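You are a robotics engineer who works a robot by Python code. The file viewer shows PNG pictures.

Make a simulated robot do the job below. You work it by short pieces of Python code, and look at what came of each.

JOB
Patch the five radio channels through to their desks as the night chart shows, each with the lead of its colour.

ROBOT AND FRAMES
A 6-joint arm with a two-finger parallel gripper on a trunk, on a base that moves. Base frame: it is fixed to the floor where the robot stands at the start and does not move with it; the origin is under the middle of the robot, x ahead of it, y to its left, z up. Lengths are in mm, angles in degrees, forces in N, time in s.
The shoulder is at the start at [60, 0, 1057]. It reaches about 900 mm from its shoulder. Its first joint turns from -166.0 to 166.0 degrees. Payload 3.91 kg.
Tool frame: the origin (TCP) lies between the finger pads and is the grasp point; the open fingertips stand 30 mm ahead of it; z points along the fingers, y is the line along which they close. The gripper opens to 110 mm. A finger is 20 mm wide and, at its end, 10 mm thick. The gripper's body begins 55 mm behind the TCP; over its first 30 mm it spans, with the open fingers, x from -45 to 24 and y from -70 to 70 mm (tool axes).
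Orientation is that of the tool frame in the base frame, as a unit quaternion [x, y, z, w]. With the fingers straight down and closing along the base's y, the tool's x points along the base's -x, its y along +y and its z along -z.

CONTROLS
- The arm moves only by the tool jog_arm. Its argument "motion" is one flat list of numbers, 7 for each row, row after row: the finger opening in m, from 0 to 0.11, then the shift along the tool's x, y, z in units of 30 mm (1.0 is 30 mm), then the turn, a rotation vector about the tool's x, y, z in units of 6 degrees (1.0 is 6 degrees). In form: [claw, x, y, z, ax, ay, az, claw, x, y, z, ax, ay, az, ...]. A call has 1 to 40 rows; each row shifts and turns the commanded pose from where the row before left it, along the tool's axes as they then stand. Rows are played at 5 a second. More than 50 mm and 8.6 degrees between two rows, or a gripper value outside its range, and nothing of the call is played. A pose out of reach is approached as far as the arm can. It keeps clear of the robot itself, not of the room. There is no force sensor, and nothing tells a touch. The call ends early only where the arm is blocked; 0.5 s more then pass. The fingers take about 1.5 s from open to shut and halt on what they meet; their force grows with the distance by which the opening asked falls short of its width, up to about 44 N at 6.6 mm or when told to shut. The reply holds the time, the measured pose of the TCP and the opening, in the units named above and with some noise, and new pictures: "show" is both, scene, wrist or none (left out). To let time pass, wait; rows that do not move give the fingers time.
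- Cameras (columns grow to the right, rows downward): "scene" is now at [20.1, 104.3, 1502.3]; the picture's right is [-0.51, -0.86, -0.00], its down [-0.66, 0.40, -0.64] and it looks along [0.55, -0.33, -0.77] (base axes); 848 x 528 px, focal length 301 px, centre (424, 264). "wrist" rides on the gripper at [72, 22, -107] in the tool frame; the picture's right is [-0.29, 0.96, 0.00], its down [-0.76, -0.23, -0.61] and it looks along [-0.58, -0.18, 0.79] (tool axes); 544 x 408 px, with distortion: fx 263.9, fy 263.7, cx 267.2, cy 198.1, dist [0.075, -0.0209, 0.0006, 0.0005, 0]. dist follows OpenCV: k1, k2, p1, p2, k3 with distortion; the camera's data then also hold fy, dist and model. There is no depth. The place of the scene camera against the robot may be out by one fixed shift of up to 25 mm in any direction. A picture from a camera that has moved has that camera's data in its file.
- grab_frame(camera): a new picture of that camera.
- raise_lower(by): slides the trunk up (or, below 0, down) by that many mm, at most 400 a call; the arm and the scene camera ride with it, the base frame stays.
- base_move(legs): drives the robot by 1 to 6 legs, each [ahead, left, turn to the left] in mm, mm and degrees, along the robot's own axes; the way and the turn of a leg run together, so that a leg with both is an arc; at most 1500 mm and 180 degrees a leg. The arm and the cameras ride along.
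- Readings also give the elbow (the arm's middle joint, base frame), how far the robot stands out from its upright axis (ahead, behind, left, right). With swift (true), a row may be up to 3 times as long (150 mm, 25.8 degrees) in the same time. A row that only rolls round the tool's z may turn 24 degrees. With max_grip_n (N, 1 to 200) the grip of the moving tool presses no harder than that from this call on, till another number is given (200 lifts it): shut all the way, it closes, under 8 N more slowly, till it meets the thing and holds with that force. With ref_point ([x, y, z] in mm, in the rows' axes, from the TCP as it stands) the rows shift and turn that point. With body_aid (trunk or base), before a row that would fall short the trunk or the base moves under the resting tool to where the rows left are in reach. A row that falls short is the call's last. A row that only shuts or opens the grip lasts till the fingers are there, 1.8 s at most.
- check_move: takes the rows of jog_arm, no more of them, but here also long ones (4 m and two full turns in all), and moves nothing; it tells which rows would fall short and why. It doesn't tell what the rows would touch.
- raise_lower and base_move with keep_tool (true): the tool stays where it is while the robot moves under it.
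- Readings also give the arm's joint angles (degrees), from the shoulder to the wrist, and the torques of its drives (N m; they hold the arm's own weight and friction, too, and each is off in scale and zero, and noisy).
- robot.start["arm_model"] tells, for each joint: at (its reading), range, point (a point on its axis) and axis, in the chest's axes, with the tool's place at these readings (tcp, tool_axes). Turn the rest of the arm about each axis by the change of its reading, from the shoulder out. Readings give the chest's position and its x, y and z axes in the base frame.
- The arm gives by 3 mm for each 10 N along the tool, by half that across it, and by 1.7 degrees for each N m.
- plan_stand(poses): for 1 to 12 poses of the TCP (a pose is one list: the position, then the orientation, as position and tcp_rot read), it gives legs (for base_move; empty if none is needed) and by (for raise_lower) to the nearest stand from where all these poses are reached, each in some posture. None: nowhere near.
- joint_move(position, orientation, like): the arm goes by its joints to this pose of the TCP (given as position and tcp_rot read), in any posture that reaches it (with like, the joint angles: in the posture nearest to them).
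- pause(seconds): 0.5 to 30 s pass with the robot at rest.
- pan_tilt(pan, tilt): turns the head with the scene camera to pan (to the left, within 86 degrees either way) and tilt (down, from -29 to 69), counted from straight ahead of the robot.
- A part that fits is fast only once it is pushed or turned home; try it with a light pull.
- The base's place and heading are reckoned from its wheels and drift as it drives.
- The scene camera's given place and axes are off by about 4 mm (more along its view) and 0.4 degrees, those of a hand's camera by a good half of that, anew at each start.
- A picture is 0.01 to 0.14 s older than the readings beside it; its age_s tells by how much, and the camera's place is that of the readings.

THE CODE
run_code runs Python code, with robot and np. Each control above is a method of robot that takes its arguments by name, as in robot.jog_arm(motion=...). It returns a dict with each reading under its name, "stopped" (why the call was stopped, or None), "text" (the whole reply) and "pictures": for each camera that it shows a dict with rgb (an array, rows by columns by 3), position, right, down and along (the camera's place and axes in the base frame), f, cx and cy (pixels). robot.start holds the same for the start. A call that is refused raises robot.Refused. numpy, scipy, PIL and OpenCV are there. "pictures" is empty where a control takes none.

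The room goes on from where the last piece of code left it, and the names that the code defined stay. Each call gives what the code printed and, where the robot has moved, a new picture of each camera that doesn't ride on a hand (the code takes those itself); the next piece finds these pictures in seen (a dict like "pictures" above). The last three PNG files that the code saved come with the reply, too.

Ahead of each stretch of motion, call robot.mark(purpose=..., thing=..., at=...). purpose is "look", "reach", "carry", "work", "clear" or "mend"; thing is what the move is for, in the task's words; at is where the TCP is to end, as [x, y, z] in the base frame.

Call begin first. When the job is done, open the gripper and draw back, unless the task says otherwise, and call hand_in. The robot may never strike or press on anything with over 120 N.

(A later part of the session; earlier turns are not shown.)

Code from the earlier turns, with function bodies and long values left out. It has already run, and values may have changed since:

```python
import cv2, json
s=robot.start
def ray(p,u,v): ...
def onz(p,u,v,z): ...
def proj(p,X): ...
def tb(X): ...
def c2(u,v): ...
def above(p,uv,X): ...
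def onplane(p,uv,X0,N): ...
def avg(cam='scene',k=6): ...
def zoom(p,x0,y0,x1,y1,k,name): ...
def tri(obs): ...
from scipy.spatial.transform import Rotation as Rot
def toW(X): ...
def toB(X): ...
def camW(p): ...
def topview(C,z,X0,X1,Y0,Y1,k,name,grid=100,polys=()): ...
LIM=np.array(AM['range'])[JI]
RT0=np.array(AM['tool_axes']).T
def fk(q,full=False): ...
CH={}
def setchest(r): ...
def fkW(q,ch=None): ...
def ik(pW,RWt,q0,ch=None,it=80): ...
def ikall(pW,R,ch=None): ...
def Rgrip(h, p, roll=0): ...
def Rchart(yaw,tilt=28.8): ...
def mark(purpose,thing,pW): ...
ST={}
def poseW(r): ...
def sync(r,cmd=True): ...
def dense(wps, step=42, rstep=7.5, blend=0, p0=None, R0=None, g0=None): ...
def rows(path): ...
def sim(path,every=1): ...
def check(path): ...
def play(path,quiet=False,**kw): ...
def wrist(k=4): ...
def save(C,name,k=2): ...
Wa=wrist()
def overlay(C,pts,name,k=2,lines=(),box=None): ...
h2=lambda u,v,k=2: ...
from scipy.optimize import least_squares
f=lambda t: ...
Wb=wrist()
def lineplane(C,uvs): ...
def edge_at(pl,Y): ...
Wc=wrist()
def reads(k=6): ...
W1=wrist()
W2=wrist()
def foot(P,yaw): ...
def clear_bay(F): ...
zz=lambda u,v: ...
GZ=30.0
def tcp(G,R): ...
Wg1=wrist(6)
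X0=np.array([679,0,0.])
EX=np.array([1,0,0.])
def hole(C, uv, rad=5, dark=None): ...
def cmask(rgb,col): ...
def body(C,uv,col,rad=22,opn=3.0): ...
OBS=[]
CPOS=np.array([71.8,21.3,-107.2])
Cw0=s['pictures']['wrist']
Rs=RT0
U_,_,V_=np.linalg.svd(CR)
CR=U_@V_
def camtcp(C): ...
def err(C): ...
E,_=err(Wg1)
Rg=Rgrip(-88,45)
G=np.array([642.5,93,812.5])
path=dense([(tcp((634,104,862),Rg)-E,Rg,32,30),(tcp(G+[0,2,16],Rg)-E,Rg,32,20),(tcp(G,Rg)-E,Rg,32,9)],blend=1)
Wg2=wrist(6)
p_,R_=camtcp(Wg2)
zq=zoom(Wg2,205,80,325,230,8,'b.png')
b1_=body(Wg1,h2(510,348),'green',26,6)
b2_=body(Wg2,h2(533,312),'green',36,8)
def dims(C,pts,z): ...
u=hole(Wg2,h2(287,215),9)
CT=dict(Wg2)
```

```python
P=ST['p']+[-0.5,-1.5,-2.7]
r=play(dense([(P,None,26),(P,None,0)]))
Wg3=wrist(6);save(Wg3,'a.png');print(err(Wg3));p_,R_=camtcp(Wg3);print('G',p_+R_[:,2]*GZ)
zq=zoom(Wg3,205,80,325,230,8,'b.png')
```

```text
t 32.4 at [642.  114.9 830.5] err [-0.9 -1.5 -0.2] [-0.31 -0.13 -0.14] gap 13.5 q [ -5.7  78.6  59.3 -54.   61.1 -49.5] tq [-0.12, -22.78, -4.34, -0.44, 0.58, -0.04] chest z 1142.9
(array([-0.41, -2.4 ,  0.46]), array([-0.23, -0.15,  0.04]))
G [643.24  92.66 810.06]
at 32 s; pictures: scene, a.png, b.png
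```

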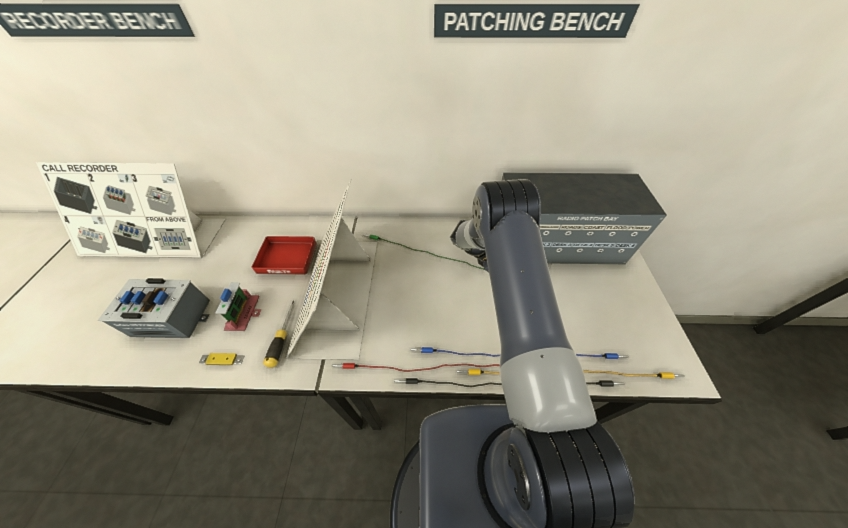

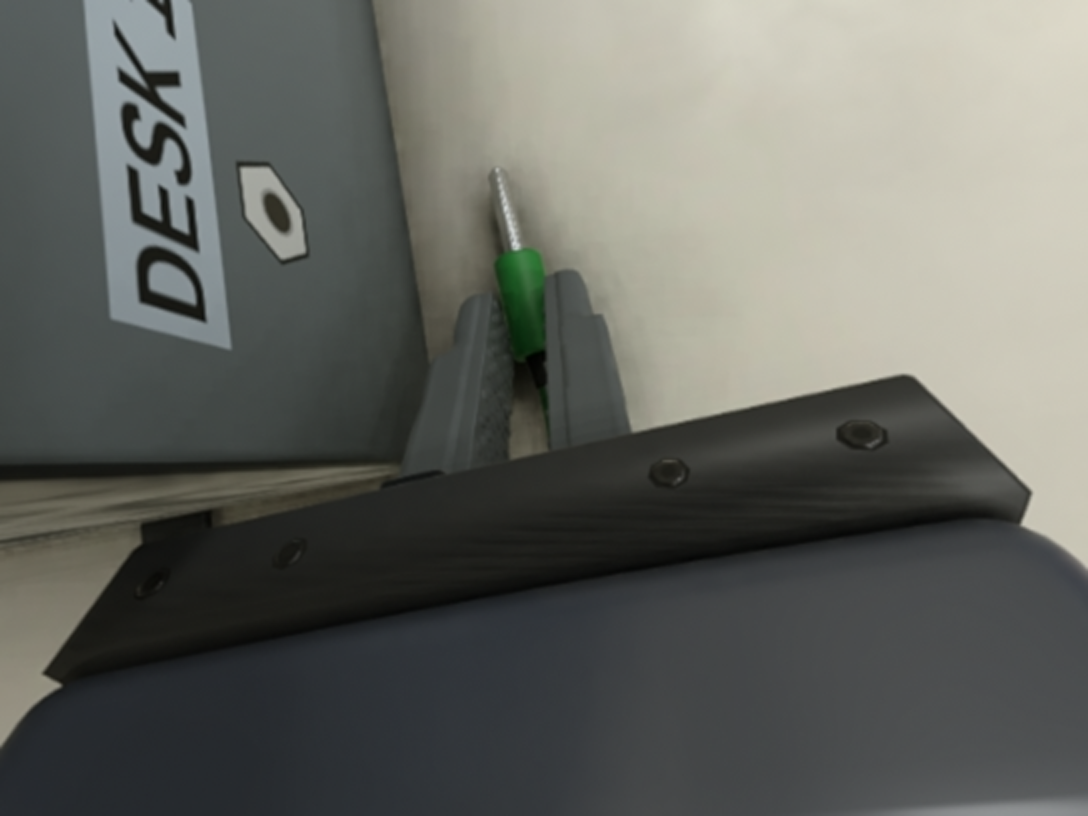

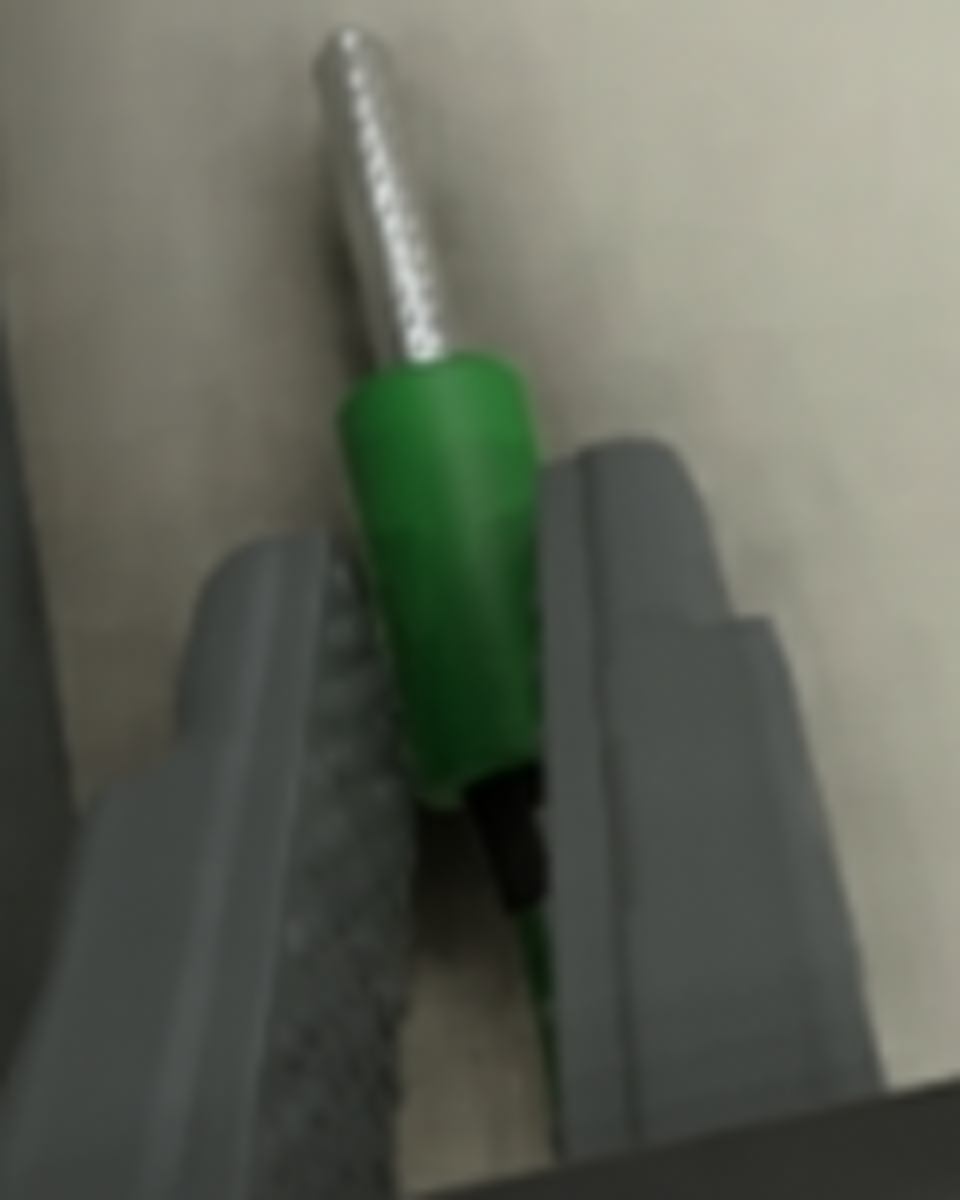

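```python
np.set_printoptions(precision=1)
def hp(R,p=45):
    a=R@np.array([np.sin(np.radians(p)),0,np.cos(np.radians(p))]);return np.degrees([np.arctan2(a[1],a[0]),np.arcsin(a[2]),np.arcsin(R[2,1])])
def follow(path,q=None):
    q=ST['q'].copy() if q is None else q
    for P,R,g in path:q,er=ik(P,R,q)
    return q
def fam(P,R,sign):
    sol=[q for q in ikall(P,R) if (q[3]+q[5])*sign>0];return sol[0]
def jpath(qs,g,step=40,rstep=7.3,pad=None):
    # smooth joint-space path through postures qs, cut into rows
    from scipy.interpolate import PchipInterpolator
    qs=np.array(qs);d=[0]
    for a,b in zip(qs[:-1],qs[1:]):
        pa,Ra=fkW(a);pb,Rb=fkW(b);d.append(d[-1]+max(np.linalg.norm(pa-pb)/step,np.degrees(Rot.from_matrix(Ra.T@Rb).magnitude())/rstep,np.abs(a-b).max()/14,.3))
    f=PchipInterpolator(d,qs);ts=np.linspace(0,d[-1],400);Q=f(ts);F=[fkW(q) for q in Q]
    c=np.r_[0,np.cumsum([max(np.linalg.norm(F[i][0]-F[i+1][0])/step,np.degrees(Rot.from_matrix(F[i][1].T@F[i+1][1]).magnitude())/rstep,np.abs(Q[i]-Q[i+1]).max()/14) for i in range(399)])]
    n=int(np.ceil(c[-1]));out=[];QQ=[]
    for x in np.linspace(0,c[-1],n+1)[1:]:
        q=f(np.interp(x,c,ts));p,R=fkW(q);out.append([p,R,g]);QQ.append(q)
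    return out,np.array(QQ)
def show(path,QQ=None):
    for i,(P,R,g) in enumerate(path): print(i,'G',(P+R[:,2]*GZ).round(0),'hpr',hp(R).round(0),'' if QQ is None else QQ[i].round(0))
R0_=Rgrip(0,45)
q0=ik(ST['p'],ST['R'],ST['q'])[0]
def post(G,h,q,p=45):
    R=Rgrip(h,p);q,er=ik(tcp(G,R),R,q);assert er<.5,(G,h,q,er);return q
q1=post((622,98,826),-88,q0);q2=post((596,85,850),-85,q1);q3=post((585,-50,890),-62,q2)
qe=fam(tcp((590,70,895),R0_),R0_,-1)
print(q1,q2,q3,qe)
path,QQ=jpath([q0,q1,q2,q3,qe],0);show(path,QQ);check(path)
```

```text
[ -6.4  74.2  66.1 -54.5  59.8 -47.2] [ -5.4  67.9  76.5 -59.   55.5 -44.8] [ 14.2  57.6  92.8 -96.1  32.3 -43.9] [  21.4   52.7  107.2  -33.1  -26.9 -164.5]
0 G [613.  96. 833.] hpr [-88.   0.   0.] [ -6.  72.  69. -55.  59. -46.]
1 G [595.  77. 856.] hpr [-83.   0.  -0.] [ -5.  67.  79. -61.  54. -45.]
2 G [597.  42. 873.] hpr [-78.   2.  -1.] [ -1.  64.  83. -70.  49. -44.]
3 G [600.   5. 886.] hpr [-72.   3.  -0.] [  4.  61.  86. -79.  45. -44.]
4 G [597. -32. 895.] hpr [-67.   4.   0.] [  9.  59.  89. -89.  40. -44.]
5 G [584. -49. 889.] hpr [-62.  -0.  -0.] [ 14.  57.  93. -96.  32. -44.]
6 G [570. -35. 874.] hpr [-59.  -7.  -1.] [ 16.  56.  96. -96.  25. -46.]
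7 G [557. -20. 862.] hpr [-54. -12.  -1.] [ 17.  56.  98. -94.  19. -52.]
8 G [547.  -4. 854.] hpr [-48. -16.  -1.] [ 18.  55. 100. -93.  14. -59.]
9 G [538.  12. 848.] hpr [-42. -19.  -2.] [ 19.  55. 101. -90.   9. -67.]
10 G [532.  28. 844.] hpr [-35. -22.  -3.] [ 19.  54. 103. -87.   4. -76.]
11 G [529.  45. 843.] hpr [-27. -23.  -4.] [ 20.  54. 104. -82.  -0. -87.]
12 G [530.  60. 845.] hpr [-20. -22.  -6.] [ 20.  53. 105. -77.  -5. -98.]
13 G [535.  73. 849.] hpr [-13. -20.  -8.] [  21.   53.  106.  -70.  -10. -111.]
14 G [545.  82. 857.] hpr [ -7. -16.  -8.] [  21.   53.  106.  -62.  -14. -124.]
15 G [559.  85. 868.] hpr [ -3. -11.  -7.] [  21.   53.  107.  -53.  -19. -138.]
16 G [574.  81. 881.] hpr [-1. -5. -4.] [  21.   53.  107.  -44.  -23. -151.]
17 G [590.  70. 895.] hpr [-0. -0.  0.] [  21.   53.  107.  -33.  -27. -165.]
every row is in reach
at 32 s; pictures: scene
```

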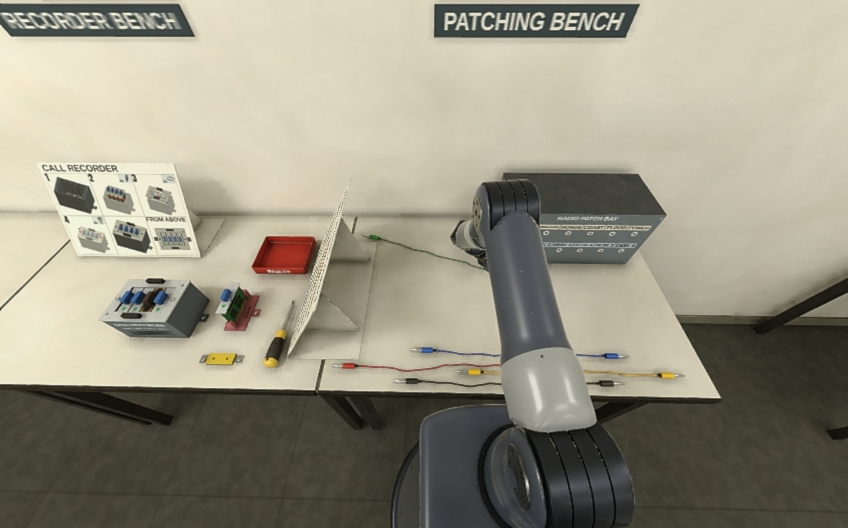

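```python
from scipy.interpolate import PchipInterpolator
def arm3(G,q):
    q=q.copy();Gc=CH['R'].T@(G-CH['p'])
    for _ in range(30):
        pc,Rc,pts,axs=fk(q,True);g=pc+Rc[:,2]*GZ;e_=Gc-g
        if np.linalg.norm(e_)<.01:break
        J=np.cross(axs[:3],g-pts[:3]).T;dq=np.degrees(np.linalg.solve(J,e_));q[:3]+=dq*min(1,10/np.abs(dq).max())
    return q
def gpath(qs,gaps,step=40,rstep=7.3,slow=(1,1),Gs=None):
    # grasp point follows a smooth curve through the postures' grasp points, wrist joints blend smoothly
    qs=np.array(qs,float);F=[fkW(q) for q in qs]
    if Gs is None: Gs=[p+R[:,2]*GZ for p,R in F]
    Gs=np.array(Gs);d=[0]
    for i in range(len(qs)-1):
        d.append(d[-1]+max(np.linalg.norm(Gs[i]-Gs[i+1])/step,np.degrees(Rot.from_matrix(F[i][1].T@F[i+1][1]).magnitude())/rstep,np.abs(qs[i]-qs[i+1]).max()/14,.3))
    fq=PchipInterpolator(d,qs);fg=PchipInterpolator(d,Gs);ts=np.linspace(0,d[-1],160)
    gaps=np.broadcast_to(np.array(gaps,float),(len(qs),))
    Q=np.array([arm3(fg(t),fq(t)) for t in ts]);F=[fkW(q) for q in Q]
    ds=np.array([np.linalg.norm(F[i][0]-F[i+1][0]) for i in range(159)]);S=np.r_[0,np.cumsum(ds)]
    lim=np.minimum(step,np.minimum(step/slow[0]+.9*S[:-1],step/slow[1]+.9*(S[-1]-S[1:])))
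    c=np.r_[0,np.cumsum([max(ds[i]/lim[i],np.degrees(Rot.from_matrix(F[i][1].T@F[i+1][1]).magnitude())/rstep,np.abs(Q[i]-Q[i+1]).max()/14) for i in range(159)])]
    n=int(np.ceil(c[-1]));out=[];QQ=[]
    for x in np.linspace(0,c[-1],n+1)[1:]:
        t=np.interp(x,c,ts);q=arm3(fg(t),fq(t));p,R=fkW(q);out.append([p,R,float(np.interp(t,d,gaps))]);QQ.append(q)
    QQ=np.array(QQ);assert (QQ>LIM[:,0]).all() and (QQ<LIM[:,1]).all(),'limits'
    return out,QQ
q3=post((583,-55,890),-62,q2)
qe=fam(tcp((590,77,900),R0_),R0_,-1)
path,QQ=gpath([q0,q1,q2,q3,qe],0,slow=(3,1.5));show(path,QQ);check(path)
mark('carry','green lead, first plug to DESK 1',tcp((660,79,872),R0_))
r=play(path)
Wg4=wrist(6);save(Wg4,'a.png');print(err(Wg4))
```

```text
0 G [629.  98. 820.] hpr [-88.   0.  -0.] [ -6.  76.  64. -54.  60. -48.]
1 G [602.  91. 843.] hpr [-86.   0.   0.] [ -6.  70.  73. -57.  57. -45.]
2 G [591.  61. 862.] hpr [-80.   1.   0.] [ -3.  65.  82. -66.  51. -44.]
3 G [587.  24. 872.] hpr [-74.   2.   1.] [  2.  63.  87. -76.  47. -44.]
4 G [585. -14. 881.] hpr [-68.   3.   2.] [  7.  61.  90. -86.  42. -44.]
5 G [583. -50. 888.] hpr [-63.   1.   1.] [ 13.  58.  92. -96.  35. -44.]
6 G [583. -55. 892.] hpr [-60.  -4.  -3.] [ 17.  56.  94. -97.  26. -45.]
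7 G [583. -53. 894.] hpr [-55.  -8.  -4.] [ 20.  54.  95. -95.  18. -53.]
8 G [583. -49. 896.] hpr [-48. -11.  -5.] [ 22.  52.  95. -92.  11. -62.]
9 G [584. -42. 897.] hpr [-41. -12.  -5.] [ 24.  52.  96. -88.   6. -73.]
10 G [584. -34. 898.] hpr [-34. -13.  -6.] [ 26.  51.  96. -83.   1. -84.]
11 G [585. -22. 899.] hpr [-27. -12.  -7.] [ 26.  51.  97. -78.  -4. -97.]
12 G [586.  -7. 899.] hpr [-20. -11.  -7.] [  27.   51.   99.  -70.   -9. -110.]
13 G [586.  10. 899.] hpr [-13.  -8.  -7.] [  27.   51.  101.  -62.  -14. -124.]
14 G [587.  30. 900.] hpr [-8. -6. -6.] [  26.   51.  103.  -53.  -18. -137.]
15 G [589.  52. 900.] hpr [-4. -3. -4.] [  24.   51.  105.  -43.  -22. -151.]
16 G [590.  77. 900.] hpr [-0. -0. -0.] [  20.   52.  108.  -32.  -26. -165.]
every row is in reach
t 36.3 at [570.2  75.5 921.7] err [ 1.4 -1.5  0.6] [-0.2  0.1 -0.3] gap 13.4 q [  20.4   51.8  107.5  -31.6  -26.2 -165. ] tq [-0.06, -16.82, -2.37, 0.13, -0.8, -0.04] chest z 1142.9
(array([ 0.9, -4. ,  1.7]), array([-0.2,  0.2, -0.1]))
at 36 s; pictures: scene, a.png
```

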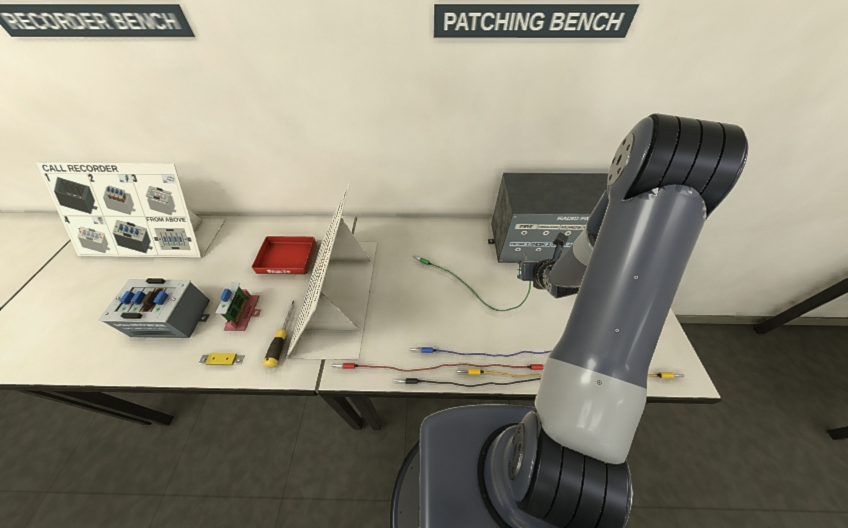

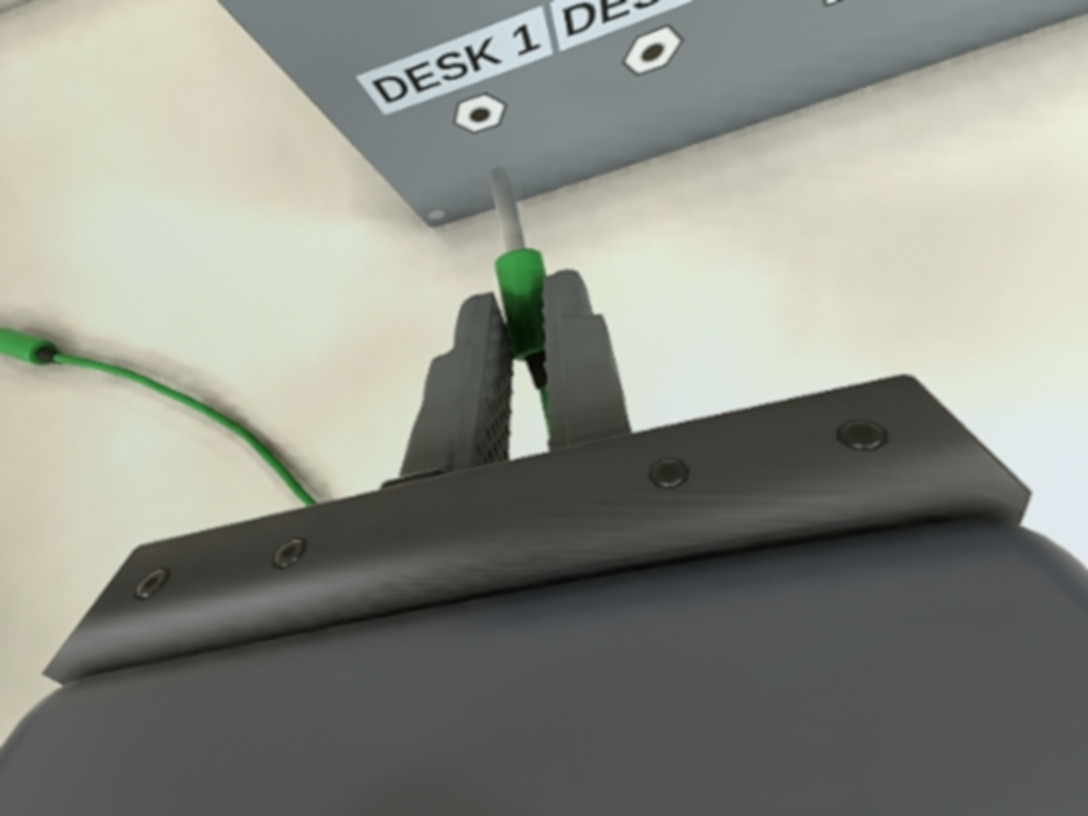

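```python
for nm,q in dict(D1=(480,114),D2=(653,51)).items(): OBS.append((Wg4,nm,hole(Wg4,h2(*q),8)))
OBS.append((Wg3,'D1',hole(Wg3,h2(277,211),9)))
JN={'FIRE':(0,1),'AMBULANCE':(1,1),'ROADS':(2,1),'COAST':(3,1),'FLOOD':(4,1),'POWER':(5,1),**{'D%d'%(i+1):(i,0) for i in range(6)}}
def jackpos(nm,pp):
    i,j=JN[nm];a=np.radians(pp[3]);return np.array([pp[0]+np.sin(a)*pp[4]*i,pp[1]-np.cos(a)*pp[4]*i,pp[2]+pp[5]*j])
def adj(C,he,dv):
    q=dict(C);M=np.stack([C[k] for k in ('right','down','along')],1)
    q['position']=C['position']+M@he[:3]+dv[:3]
    M=Rot.from_rotvec(np.radians(dv[3:])).as_matrix()@M@Rot.from_rotvec(np.radians(he[3:])).as_matrix()
    for i,k in enumerate(('right','down','along')):q[k]=M[:,i]
    return q
HF=[((24,-54.5,-73),(46,672)),((24,-54.5,-55),(135,547)),((24,54.5,-55),(908,376)),((24,54.5,-73),(1030,492))]
def bundle(verbose=True):
    Vs=[];
    for C,_,_ in OBS:
        if not any(C is v for v in Vs):Vs.append(C)
    ix=lambda C:[i for i,v in enumerate(Vs) if v is C][0]
    idx=[ix(C) for C,_,_ in OBS]
    def res(x):
        pp=x[:6];he=x[6:12];b2=x[12:15];dv=x[15:].reshape(-1,6);out=[he[:3]/2,he[3:]/.25,(dv[:,:3]/.9).ravel(),(dv[:,3:]/.15).ravel()]
        Cs=[adj(v,he,d) for v,d in zip(Vs,dv)]
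        for i,(C,nm,u) in zip(idx,OBS): out.append((proj(Cs[i],b2 if nm=='b2' else jackpos(nm,pp))[0]-u)/.3)
        Ct=adj(CT,he,np.zeros(6));ys=[onplane(Ct,h2(*q),np.array([24,0,0.]),EX) for _,q in HF]
        out.append([(ys[1][1]+ys[2][1])/2/.4,(ys[1][2]+55)/1.,(ys[2][2]+55)/1.,(ys[1][2]-ys[2][2])/.3])
        return np.concatenate(out)
    o=least_squares(res,np.r_[678,79,872,0,63.8,74,np.zeros(6),367,-126,811,np.zeros(6*len(Vs))])
    sd=np.sqrt(np.diag(np.linalg.inv(o.jac.T@o.jac)))
    if verbose:
        with np.printoptions(precision=2): print('panel',o.x[:6],sd[:6],'\nhe',o.x[6:12],sd[6:12],'\nb2',o.x[12:15],sd[12:15],'chi',2*o.cost,len(o.fun)-len(o.x))
    return o.x[:6],o.x[6:12],o.x[12:15],Vs,o.x[15:].reshape(-1,6)
PP,HE,B2,Vs,DV=bundle()
print(DV)
zq=zoom(Wg4,215,35,295,195,8,'b.png')
```

```text
panel [677.57  79.6  871.02  -0.19  63.72  74.47] [0.65 0.72 1.03 0.14 0.18 0.37] 
he [ 1.76  0.01 -0.43 -0.08  0.06  0.04] [0.45 0.5  1.47 0.1  0.11 0.1 ] 
b2 [ 364.68 -124.35  809.44] [1.01 1.16 2.03] chi 12.506442621595209 43
[[-0.2 -0.2 -0.1 -0.   0.1 -0.1]
 [ 0.3  0.3 -0.3  0.   0.   0. ]
 [ 0.4 -0.3  0.1 -0.  -0.   0.1]
 [ 0.4  0.3  0.5  0.  -0.1  0. ]
 [ 0.2  0.5  0.1 -0.   0.  -0. ]
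 [ 0.3  0.2 -0.2  0.  -0.1 -0. ]
 [ 0.3  0.4 -0.   0.  -0.   0. ]
 [-1.  -0.3 -0.3 -0.   0.1 -0.1]
 [-0.6 -0.7  0.1 -0.   0.  -0. ]]
at 36 s; pictures: b.png
```

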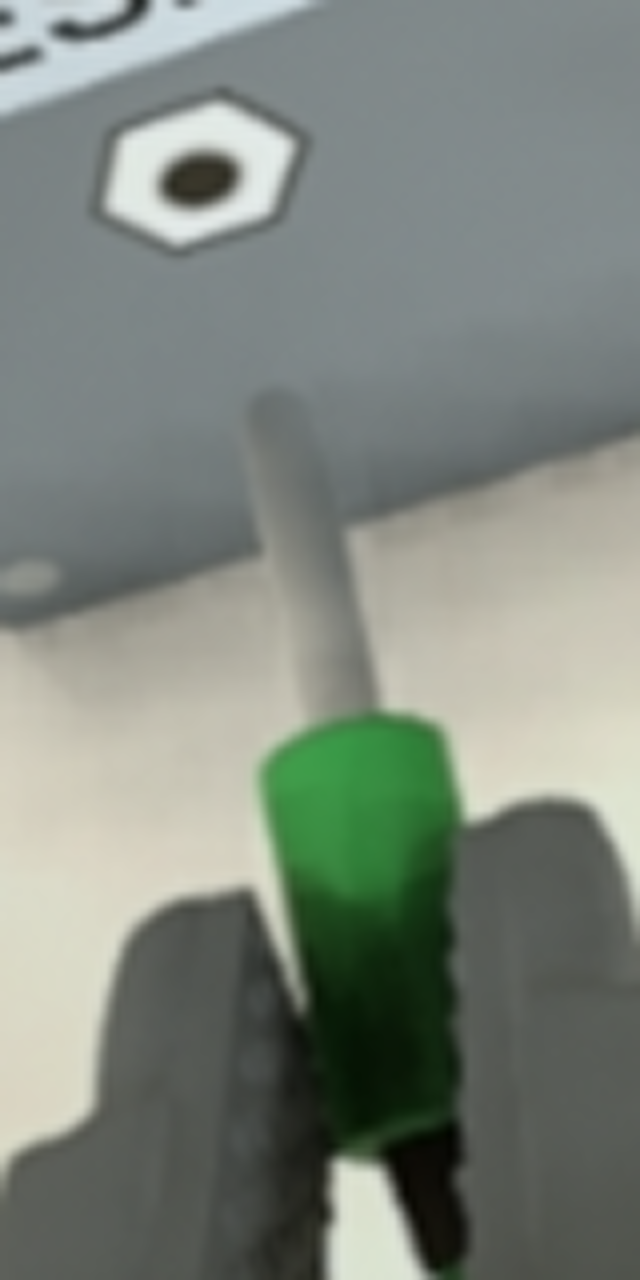

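```python
np.set_printoptions(precision=2)
CTa=adj(CT,HE,np.zeros(6))
def toolpose(Ca):
    M=np.stack([Ca[k] for k in ('right','down','along')],1);Mt=np.stack([CTa[k] for k in ('right','down','along')],1)
    U_,_,V_=np.linalg.svd(M@Mt.T);R=U_@V_;return Ca['position']-R@CTa['position'],R
def viewadj(C): return adj(C,HE,DV[[i for i,v in enumerate(Vs) if v is C][0]])
for C in (Wg2,Wg3,Wg4):
    p_,R_=toolpose(viewadj(C));print('G',p_+R_[:,2]*GZ,hp(R_))
for C,b in ((Wg1,b1_),(Wg2,b2_)):
    for z in (807,809.5,812): print(z,dims(viewadj(C),b,z))
AXP=np.array([np.sin(np.pi/4),0,np.cos(np.pi/4)]);UPP=np.array([np.cos(np.pi/4),0,-np.sin(np.pi/4)]);G0=np.array([0,0,GZ])
uv_tip=zq(277,418)
for h in (-4,-2,0,2):
    X=onplane(CTa,uv_tip,G0+UPP*h,UPP);Xl=onplane(CTa,zq(262,775),G0+UPP*h,UPP);Xr=onplane(CTa,zq(446,735),G0+UPP*h,UPP)
    print(h,'tip centre ahead',(X-G0)@AXP,'y',X[1],'body front',(Xl-G0)@AXP,(Xr-G0)@AXP,Xl[1],Xr[1])
def plugwire(h,front,y=0,pin=30,ax=None,up=None):
    ax=AXP if ax is None else ax;up=UPP if up is None else up;ey=np.array([0,1.,0]);c=G0+UPP*h+ey*y
    th=np.linspace(0,2*np.pi,13);ring=lambda s_,r_:[c+ax*s_+r_*(np.cos(t)*up+np.sin(t)*ey) for t in th]
    return [ring(front,7),ring(front-30,7),ring(front+pin-3.1,3.15),[c+ax*(front-30),c+ax*(front+pin)]]
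Cv=dict(CTa);Cv['rgb']=Wg4['rgb']
overlay(Cv,[],'a.png',k=10,lines=plugwire(-1,17),box=(225,70,295,195))
```

```text
G [642.6   92.31 813.01] [-88.01   0.19   0.36]
G [642.59  91.82 810.19] [-87.99   0.27  -0.12]
G [589.54  72.54 901.08] [-0.15 -0.28  0.18]
807 (array([642.26,  89.84]), array([13.91, 30.38]), np.float64(73.26548853257134))
809.5 (array([641.7 ,  90.47]), array([13.78, 30.08]), np.float64(73.26548853257134))
812 (array([641.13,  91.09]), array([13.64, 29.79]), np.float64(73.26548853257134))
807 (array([642.26,  88.87]), array([13.98, 31.05]), np.float64(74.34634553075743))
809.5 (array([641.87,  89.68]), array([13.76, 30.55]), np.float64(74.34634553075743))
812 (array([641.49,  90.49]), array([13.53, 30.04]), np.float64(74.34634553075743))
-4 tip centre ahead 47.671880768170865 y -0.8710036973997184 body front 20.170367456433553 19.095231868148517 -7.882506060995876 6.651205625225618
-2 tip centre ahead 46.42913812577177 y -0.5558560582818579 body front 19.289872447330865 18.228898455097443 -7.475003499140687 6.867271352254001
0 tip centre ahead 45.186395483372664 y -0.24070841916399388 body front 18.40937743822818 17.36256504204637 -7.0675009372855015 7.083337079282385
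2 tip centre ahead 43.943652840973584 y 0.07443921995387015 body front 17.528882429125495 16.496231628995314 -6.65999837543032 7.299402806310768
at 36 s; pictures: a.png
```

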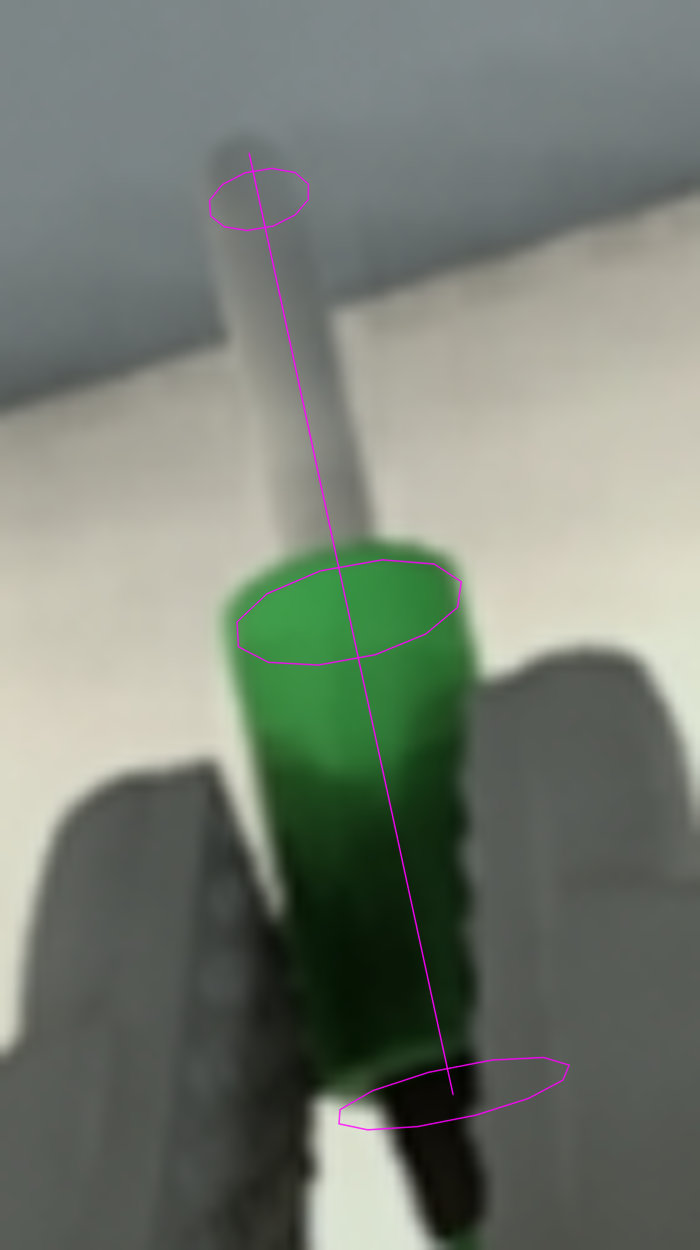

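```python
def Gcmd(): return ST['p']+ST['R'][:,2]*GZ
def locate(C,names=None,rad=None,verbose=True,prior=None):
    # camera pose against the jack grid, from the holes that it sees
    Ca=adj(C,HE,np.zeros(6));ob=[]
    for nm in (names or JN):
        X=jackpos(nm,PP)
        if (X-Ca['position'])@Ca['along']<40: continue
        u=proj(Ca,X)[0];dist=np.linalg.norm(X-Ca['position'])
        if not(8<u[0]<535 and 8<u[1]<400):continue
        rr=int(max(4,min(10,264*7/dist)));
        h_=hole(C,u,rr)
        if h_ is None: 
            h_=hole(C,u,4)
        if h_ is None or np.linalg.norm(h_-u)>6:continue
        ob.append((nm,h_))
    def res(dv): 
        Cc=adj(C,HE,dv);return np.concatenate([dv[:3]/1.0,dv[3:]/.15]+[(proj(Cc,jackpos(nm,PP))[0]-u)/.25 for nm,u in ob])
    o=least_squares(res,np.zeros(6));Cc=adj(C,HE,o.x);p_,R_=toolpose(Cc)
    if verbose: print('seen',[(nm,(proj(Cc,jackpos(nm,PP))[0]-u).round(1).tolist()) for nm,u in ob],'dv',o.x,'G',p_+R_[:,2]*GZ,'hpr',hp(R_))
    return Cc,p_,R_,ob
Cc,p_,R_,ob=locate(Wg4,['D1','D2'])
PL=dict(h=-.3,front=18.0,tip=48.5,y=-.2)
def tipW(p_,R_): return p_+R_@(G0+UPP*PL['h']+AXP*PL['tip']+np.array([0,PL['y'],0]))
Rins=Rgrip(0,45.2)
J=jackpos('D1',PP)
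d=J-[6,0,0]-tipW(p_,R_);print(d)
P=tcp(Gcmd()+d,Rins)
path=dense([(ST['p']+d*[.35,.8,.75],Rins,0,20),(P,Rins,0,12)]);sim(path)
r=play(path)
W_=wrist(6);Cc,p_,R_,ob=locate(W_,['D1','D2','D3']);print('jack - tip',J-tipW(p_,R_))
save(W_,'a.png');zq=zoom(W_,215,50,295,150,10,'b.png')
```

```text
seen [('D1', [-0.1, -0.0]), ('D2', [0.1, 0.1])] dv [-1.16 -0.34 -0.29  0.01  0.1  -0.07] G [589.45  72.54 901.15] hpr [-0.15 -0.27  0.16]
[ 33.62   6.99 -29.6 ]
0 [575.  80. 910.] [  19.   54.  106.  -30.  -27. -166.] dq 2 
1 [581.  83. 899.] [  19.   56.  105.  -28.  -27. -167.] dq 2 
2 [591.  83. 895.] [  18.   57.  103.  -28.  -26. -166.] dq 2 
3 [602.  84. 892.] [  18.   58.  101.  -29.  -25. -166.] dq 2 
t 37.5 at [601.4  84.7 890. ] err [-1.1  0.7 -1.6] [-0.1  -0.17 -0.11] gap 13.4 q [  17.7   58.3  100.7  -28.   -25.4 -166.4] tq [-0.54, -18.03, -3.35, 0.2, -0.79, -0.03] chest z 1142.9
seen [('D1', [-0.1, -0.1]), ('D2', [0.1, 0.1])] dv [-0.8  -0.91  0.22 -0.02  0.04 -0.09] G [622.03  80.33 870.14] hpr [-0.11 -0.18  0.18]
jack - tip [ 7.04 -0.83  1.33]
at 38 s; pictures: scene, a.png, b.png
```

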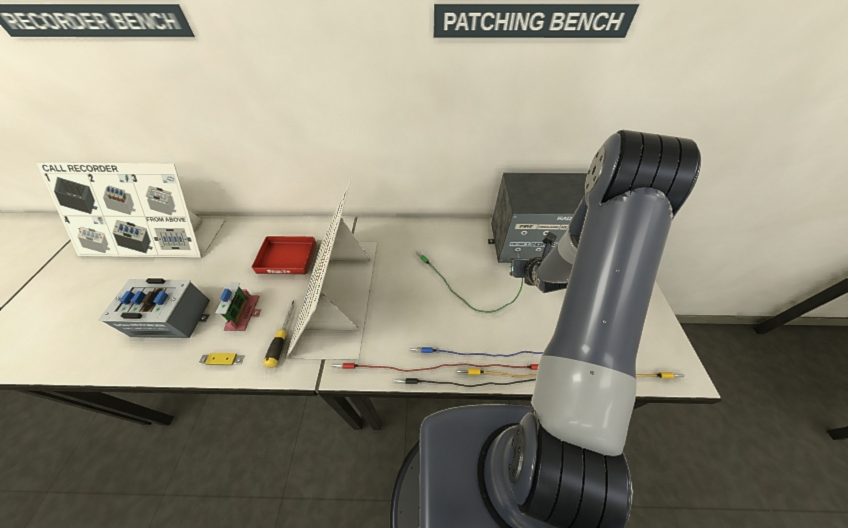

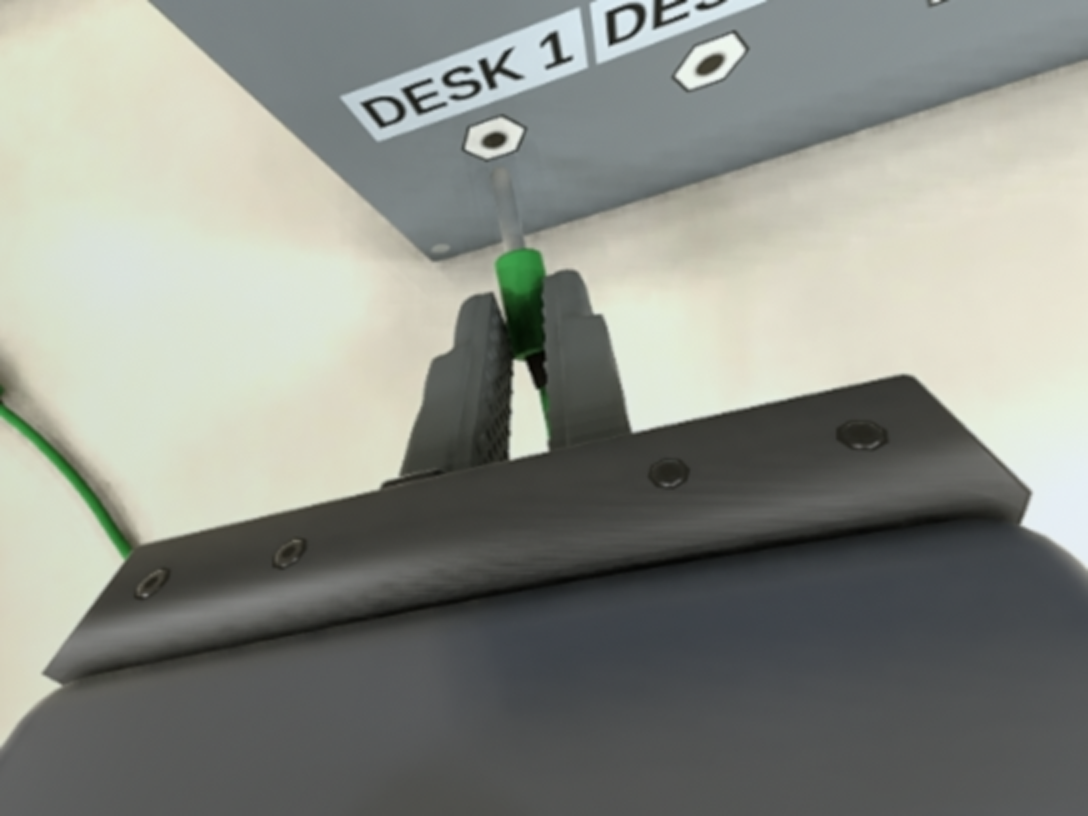

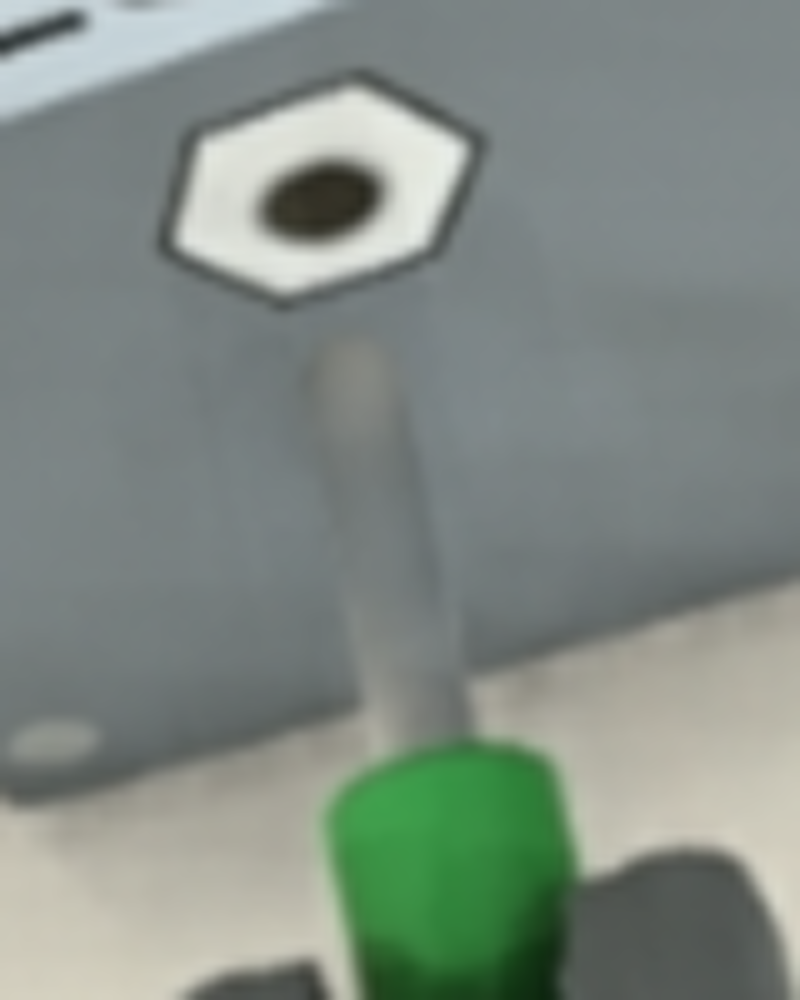

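```python
d=J-tipW(p_,R_);Pa=ST['p']+[d[0]-3,d[1],d[2]];Pb=Pa+[7,0,0]
mark('work','green lead, first plug into DESK 1',Pa+[33,0,0])
r=play(dense([(Pa,None,0,5),(Pb,None,0,3.6)]))
W_=wrist(6);Cc,p_,R_,ob=locate(W_,['D2']);print('jack - tip',J-tipW(p_,R_))
save(W_,'a.png');zq=zoom(W_,215,50,295,150,10,'b.png')
```

```text
t 38.7 at [612.4  80.7 892.4] err [-1.1 -2.5 -0.5] [-0.1  -0.17 -0.11] gap 13.4 q [  17.5   58.4   98.8  -29.5  -23.9 -164.5] tq [-0.04, -18.85, -3.33, 0.18, -0.94, -0.06] chest z 1142.9
seen [('D2', [0.0, 0.0])] dv [-0.66 -0.47 -0.28 -0.02  0.05 -0.03] G [632.49  78.52 871.47] hpr [-0.   -0.28  0.11]
jack - tip [-3.42  0.89  0.09]
at 39 s; pictures: scene, a.png, b.png
```

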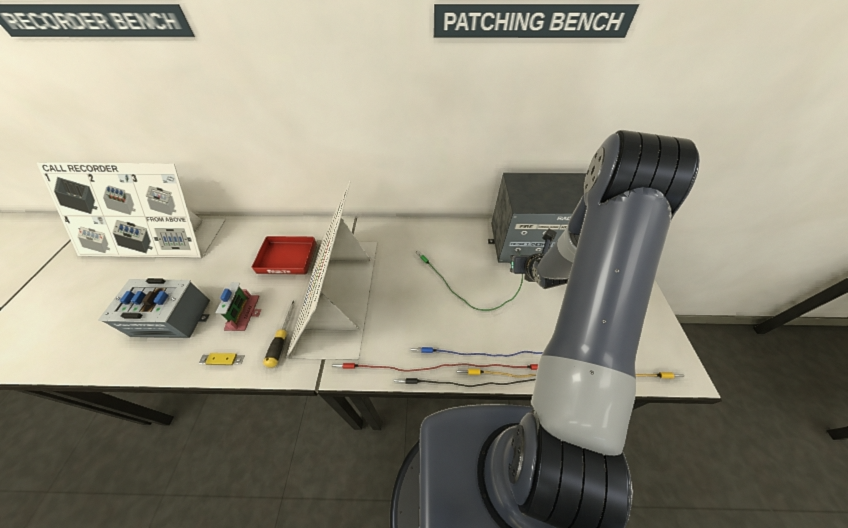

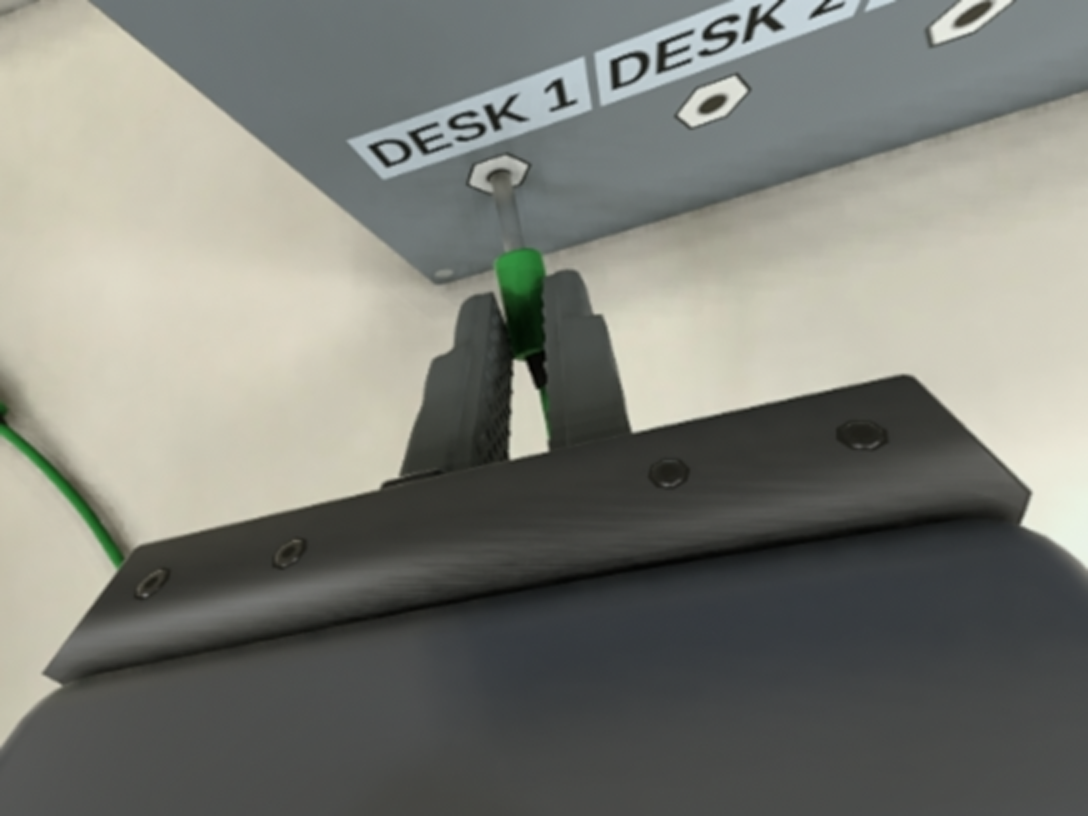

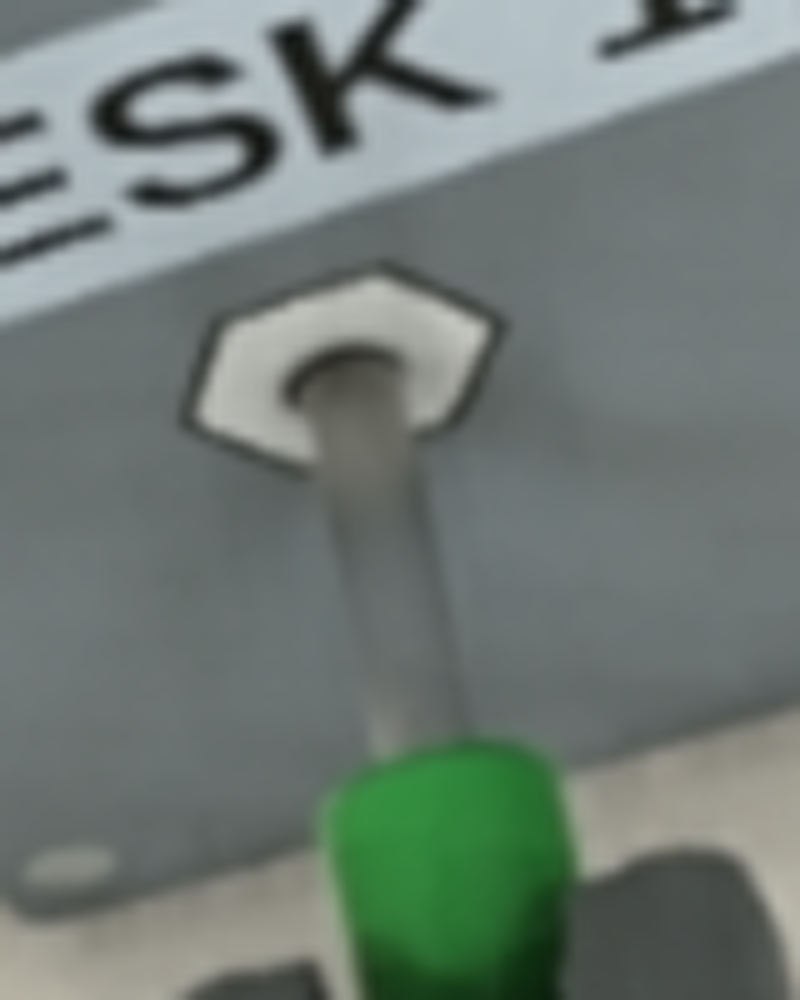

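```python
Pa=ST['p']+[4,.7,.3];Pb=ST['p']+[23,.7,.3];Pc=ST['p']+[28.5,.7,.3]
r=play(dense([(Pa,None,0,5),(Pb,None,0,6.5),(Pc,None,0,3)]))
W_=wrist(6);Cc,p_,R_,ob=locate(W_,['D2','D3']);print('jack - tip',J-tipW(p_,R_))
save(W_,'a.png');zq=zoom(W_,215,90,295,190,10,'b.png')
```

```text
t 40.2 at [636.4  82.4 891.5] err [-5.6 -1.4 -1.7] [-0.07  0.71 -0.15] gap 13.4 q [  16.3   59.6   93.7  -33.1  -19.3 -159.4] tq [-1.67, -20.68, -8.1, 0.27, -2.3, -0.05] chest z 1143.7
seen [('D2', [0.1, 0.0])] dv [-1.36 -1.37 -0.22 -0.08  0.09 -0.06] G [655.78  79.26 871.55] hpr [-0.2  -1.1   0.22]
jack - tip [-26.7    0.31   0.7 ]
at 40 s; pictures: scene, a.png, b.png
```

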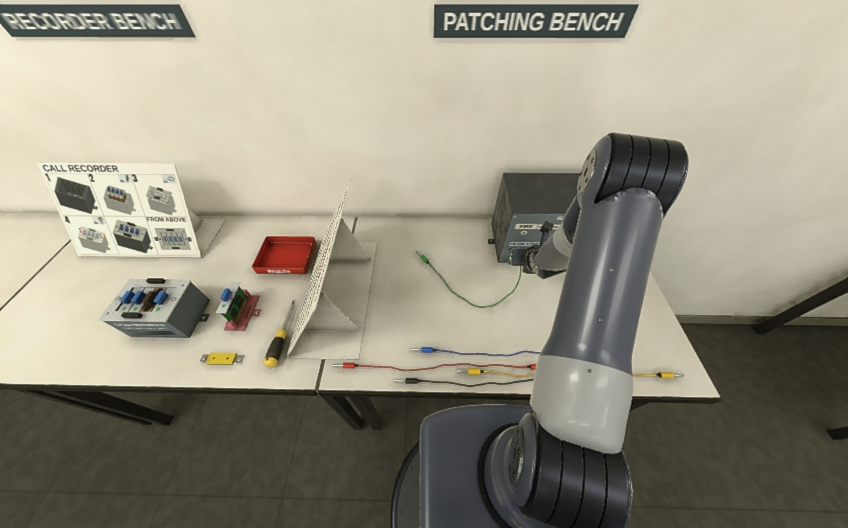

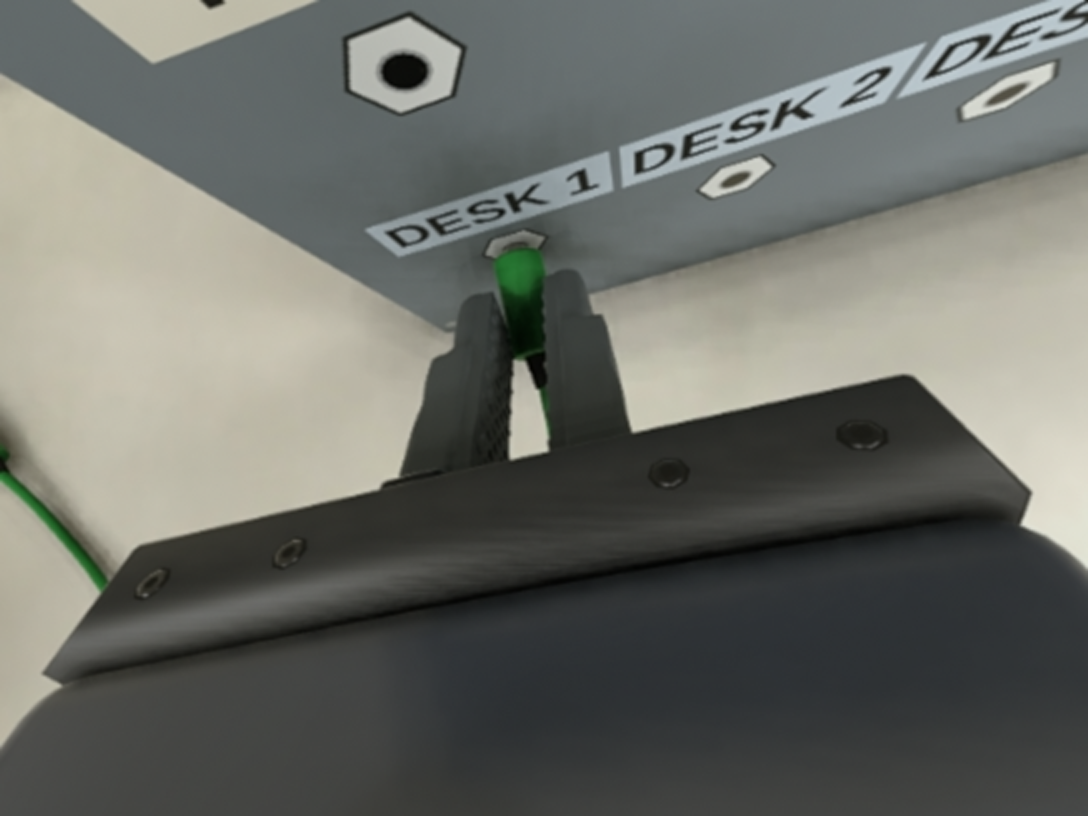

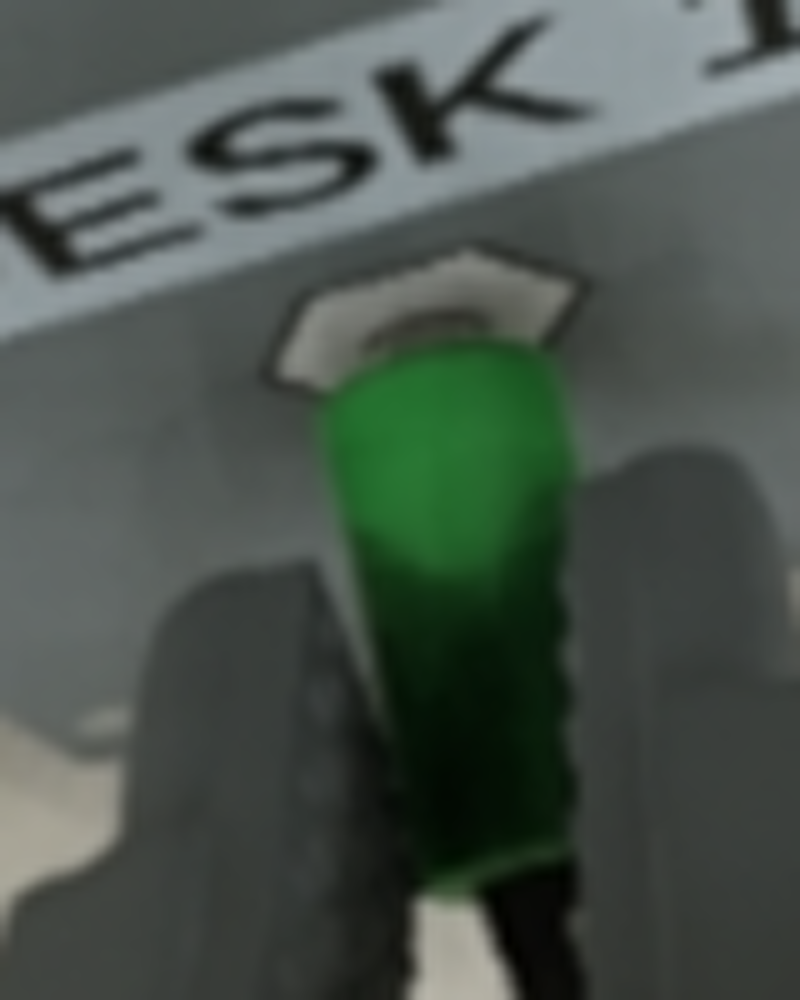

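```python
R2=Rgrip(0,44.5)
r=play(dense([(tcp(Gcmd()+[5,0,0],R2),R2,0,2.6)]))
W_=wrist(6);Cc,p_,R_,ob=locate(W_,['D2','D3','FIRE']);print('jack - tip',J-tipW(p_,R_))
save(W_,'a.png');zq=zoom(W_,215,90,295,190,10,'b.png')
```

```text
t 40.9 at [639.4  82.2 892.4] err [-7.3 -1.6 -0.6] [ 0.06  1.29 -0.22] gap 13.4 q [  16.2   59.9   93.   -33.2  -19.1 -159.2] tq [-1.82, -21.01, -8.59, 0.34, -2.5, -0.08] chest z 1143.8
seen [('D2', [0.1, 0.0])] dv [-1.56 -1.45 -0.25 -0.08  0.1  -0.06] G [659.68  79.17 871.26] hpr [-0.23 -0.95  0.13]
jack - tip [-30.6    0.43   0.86]
at 41 s; pictures: scene, a.png, b.png
```

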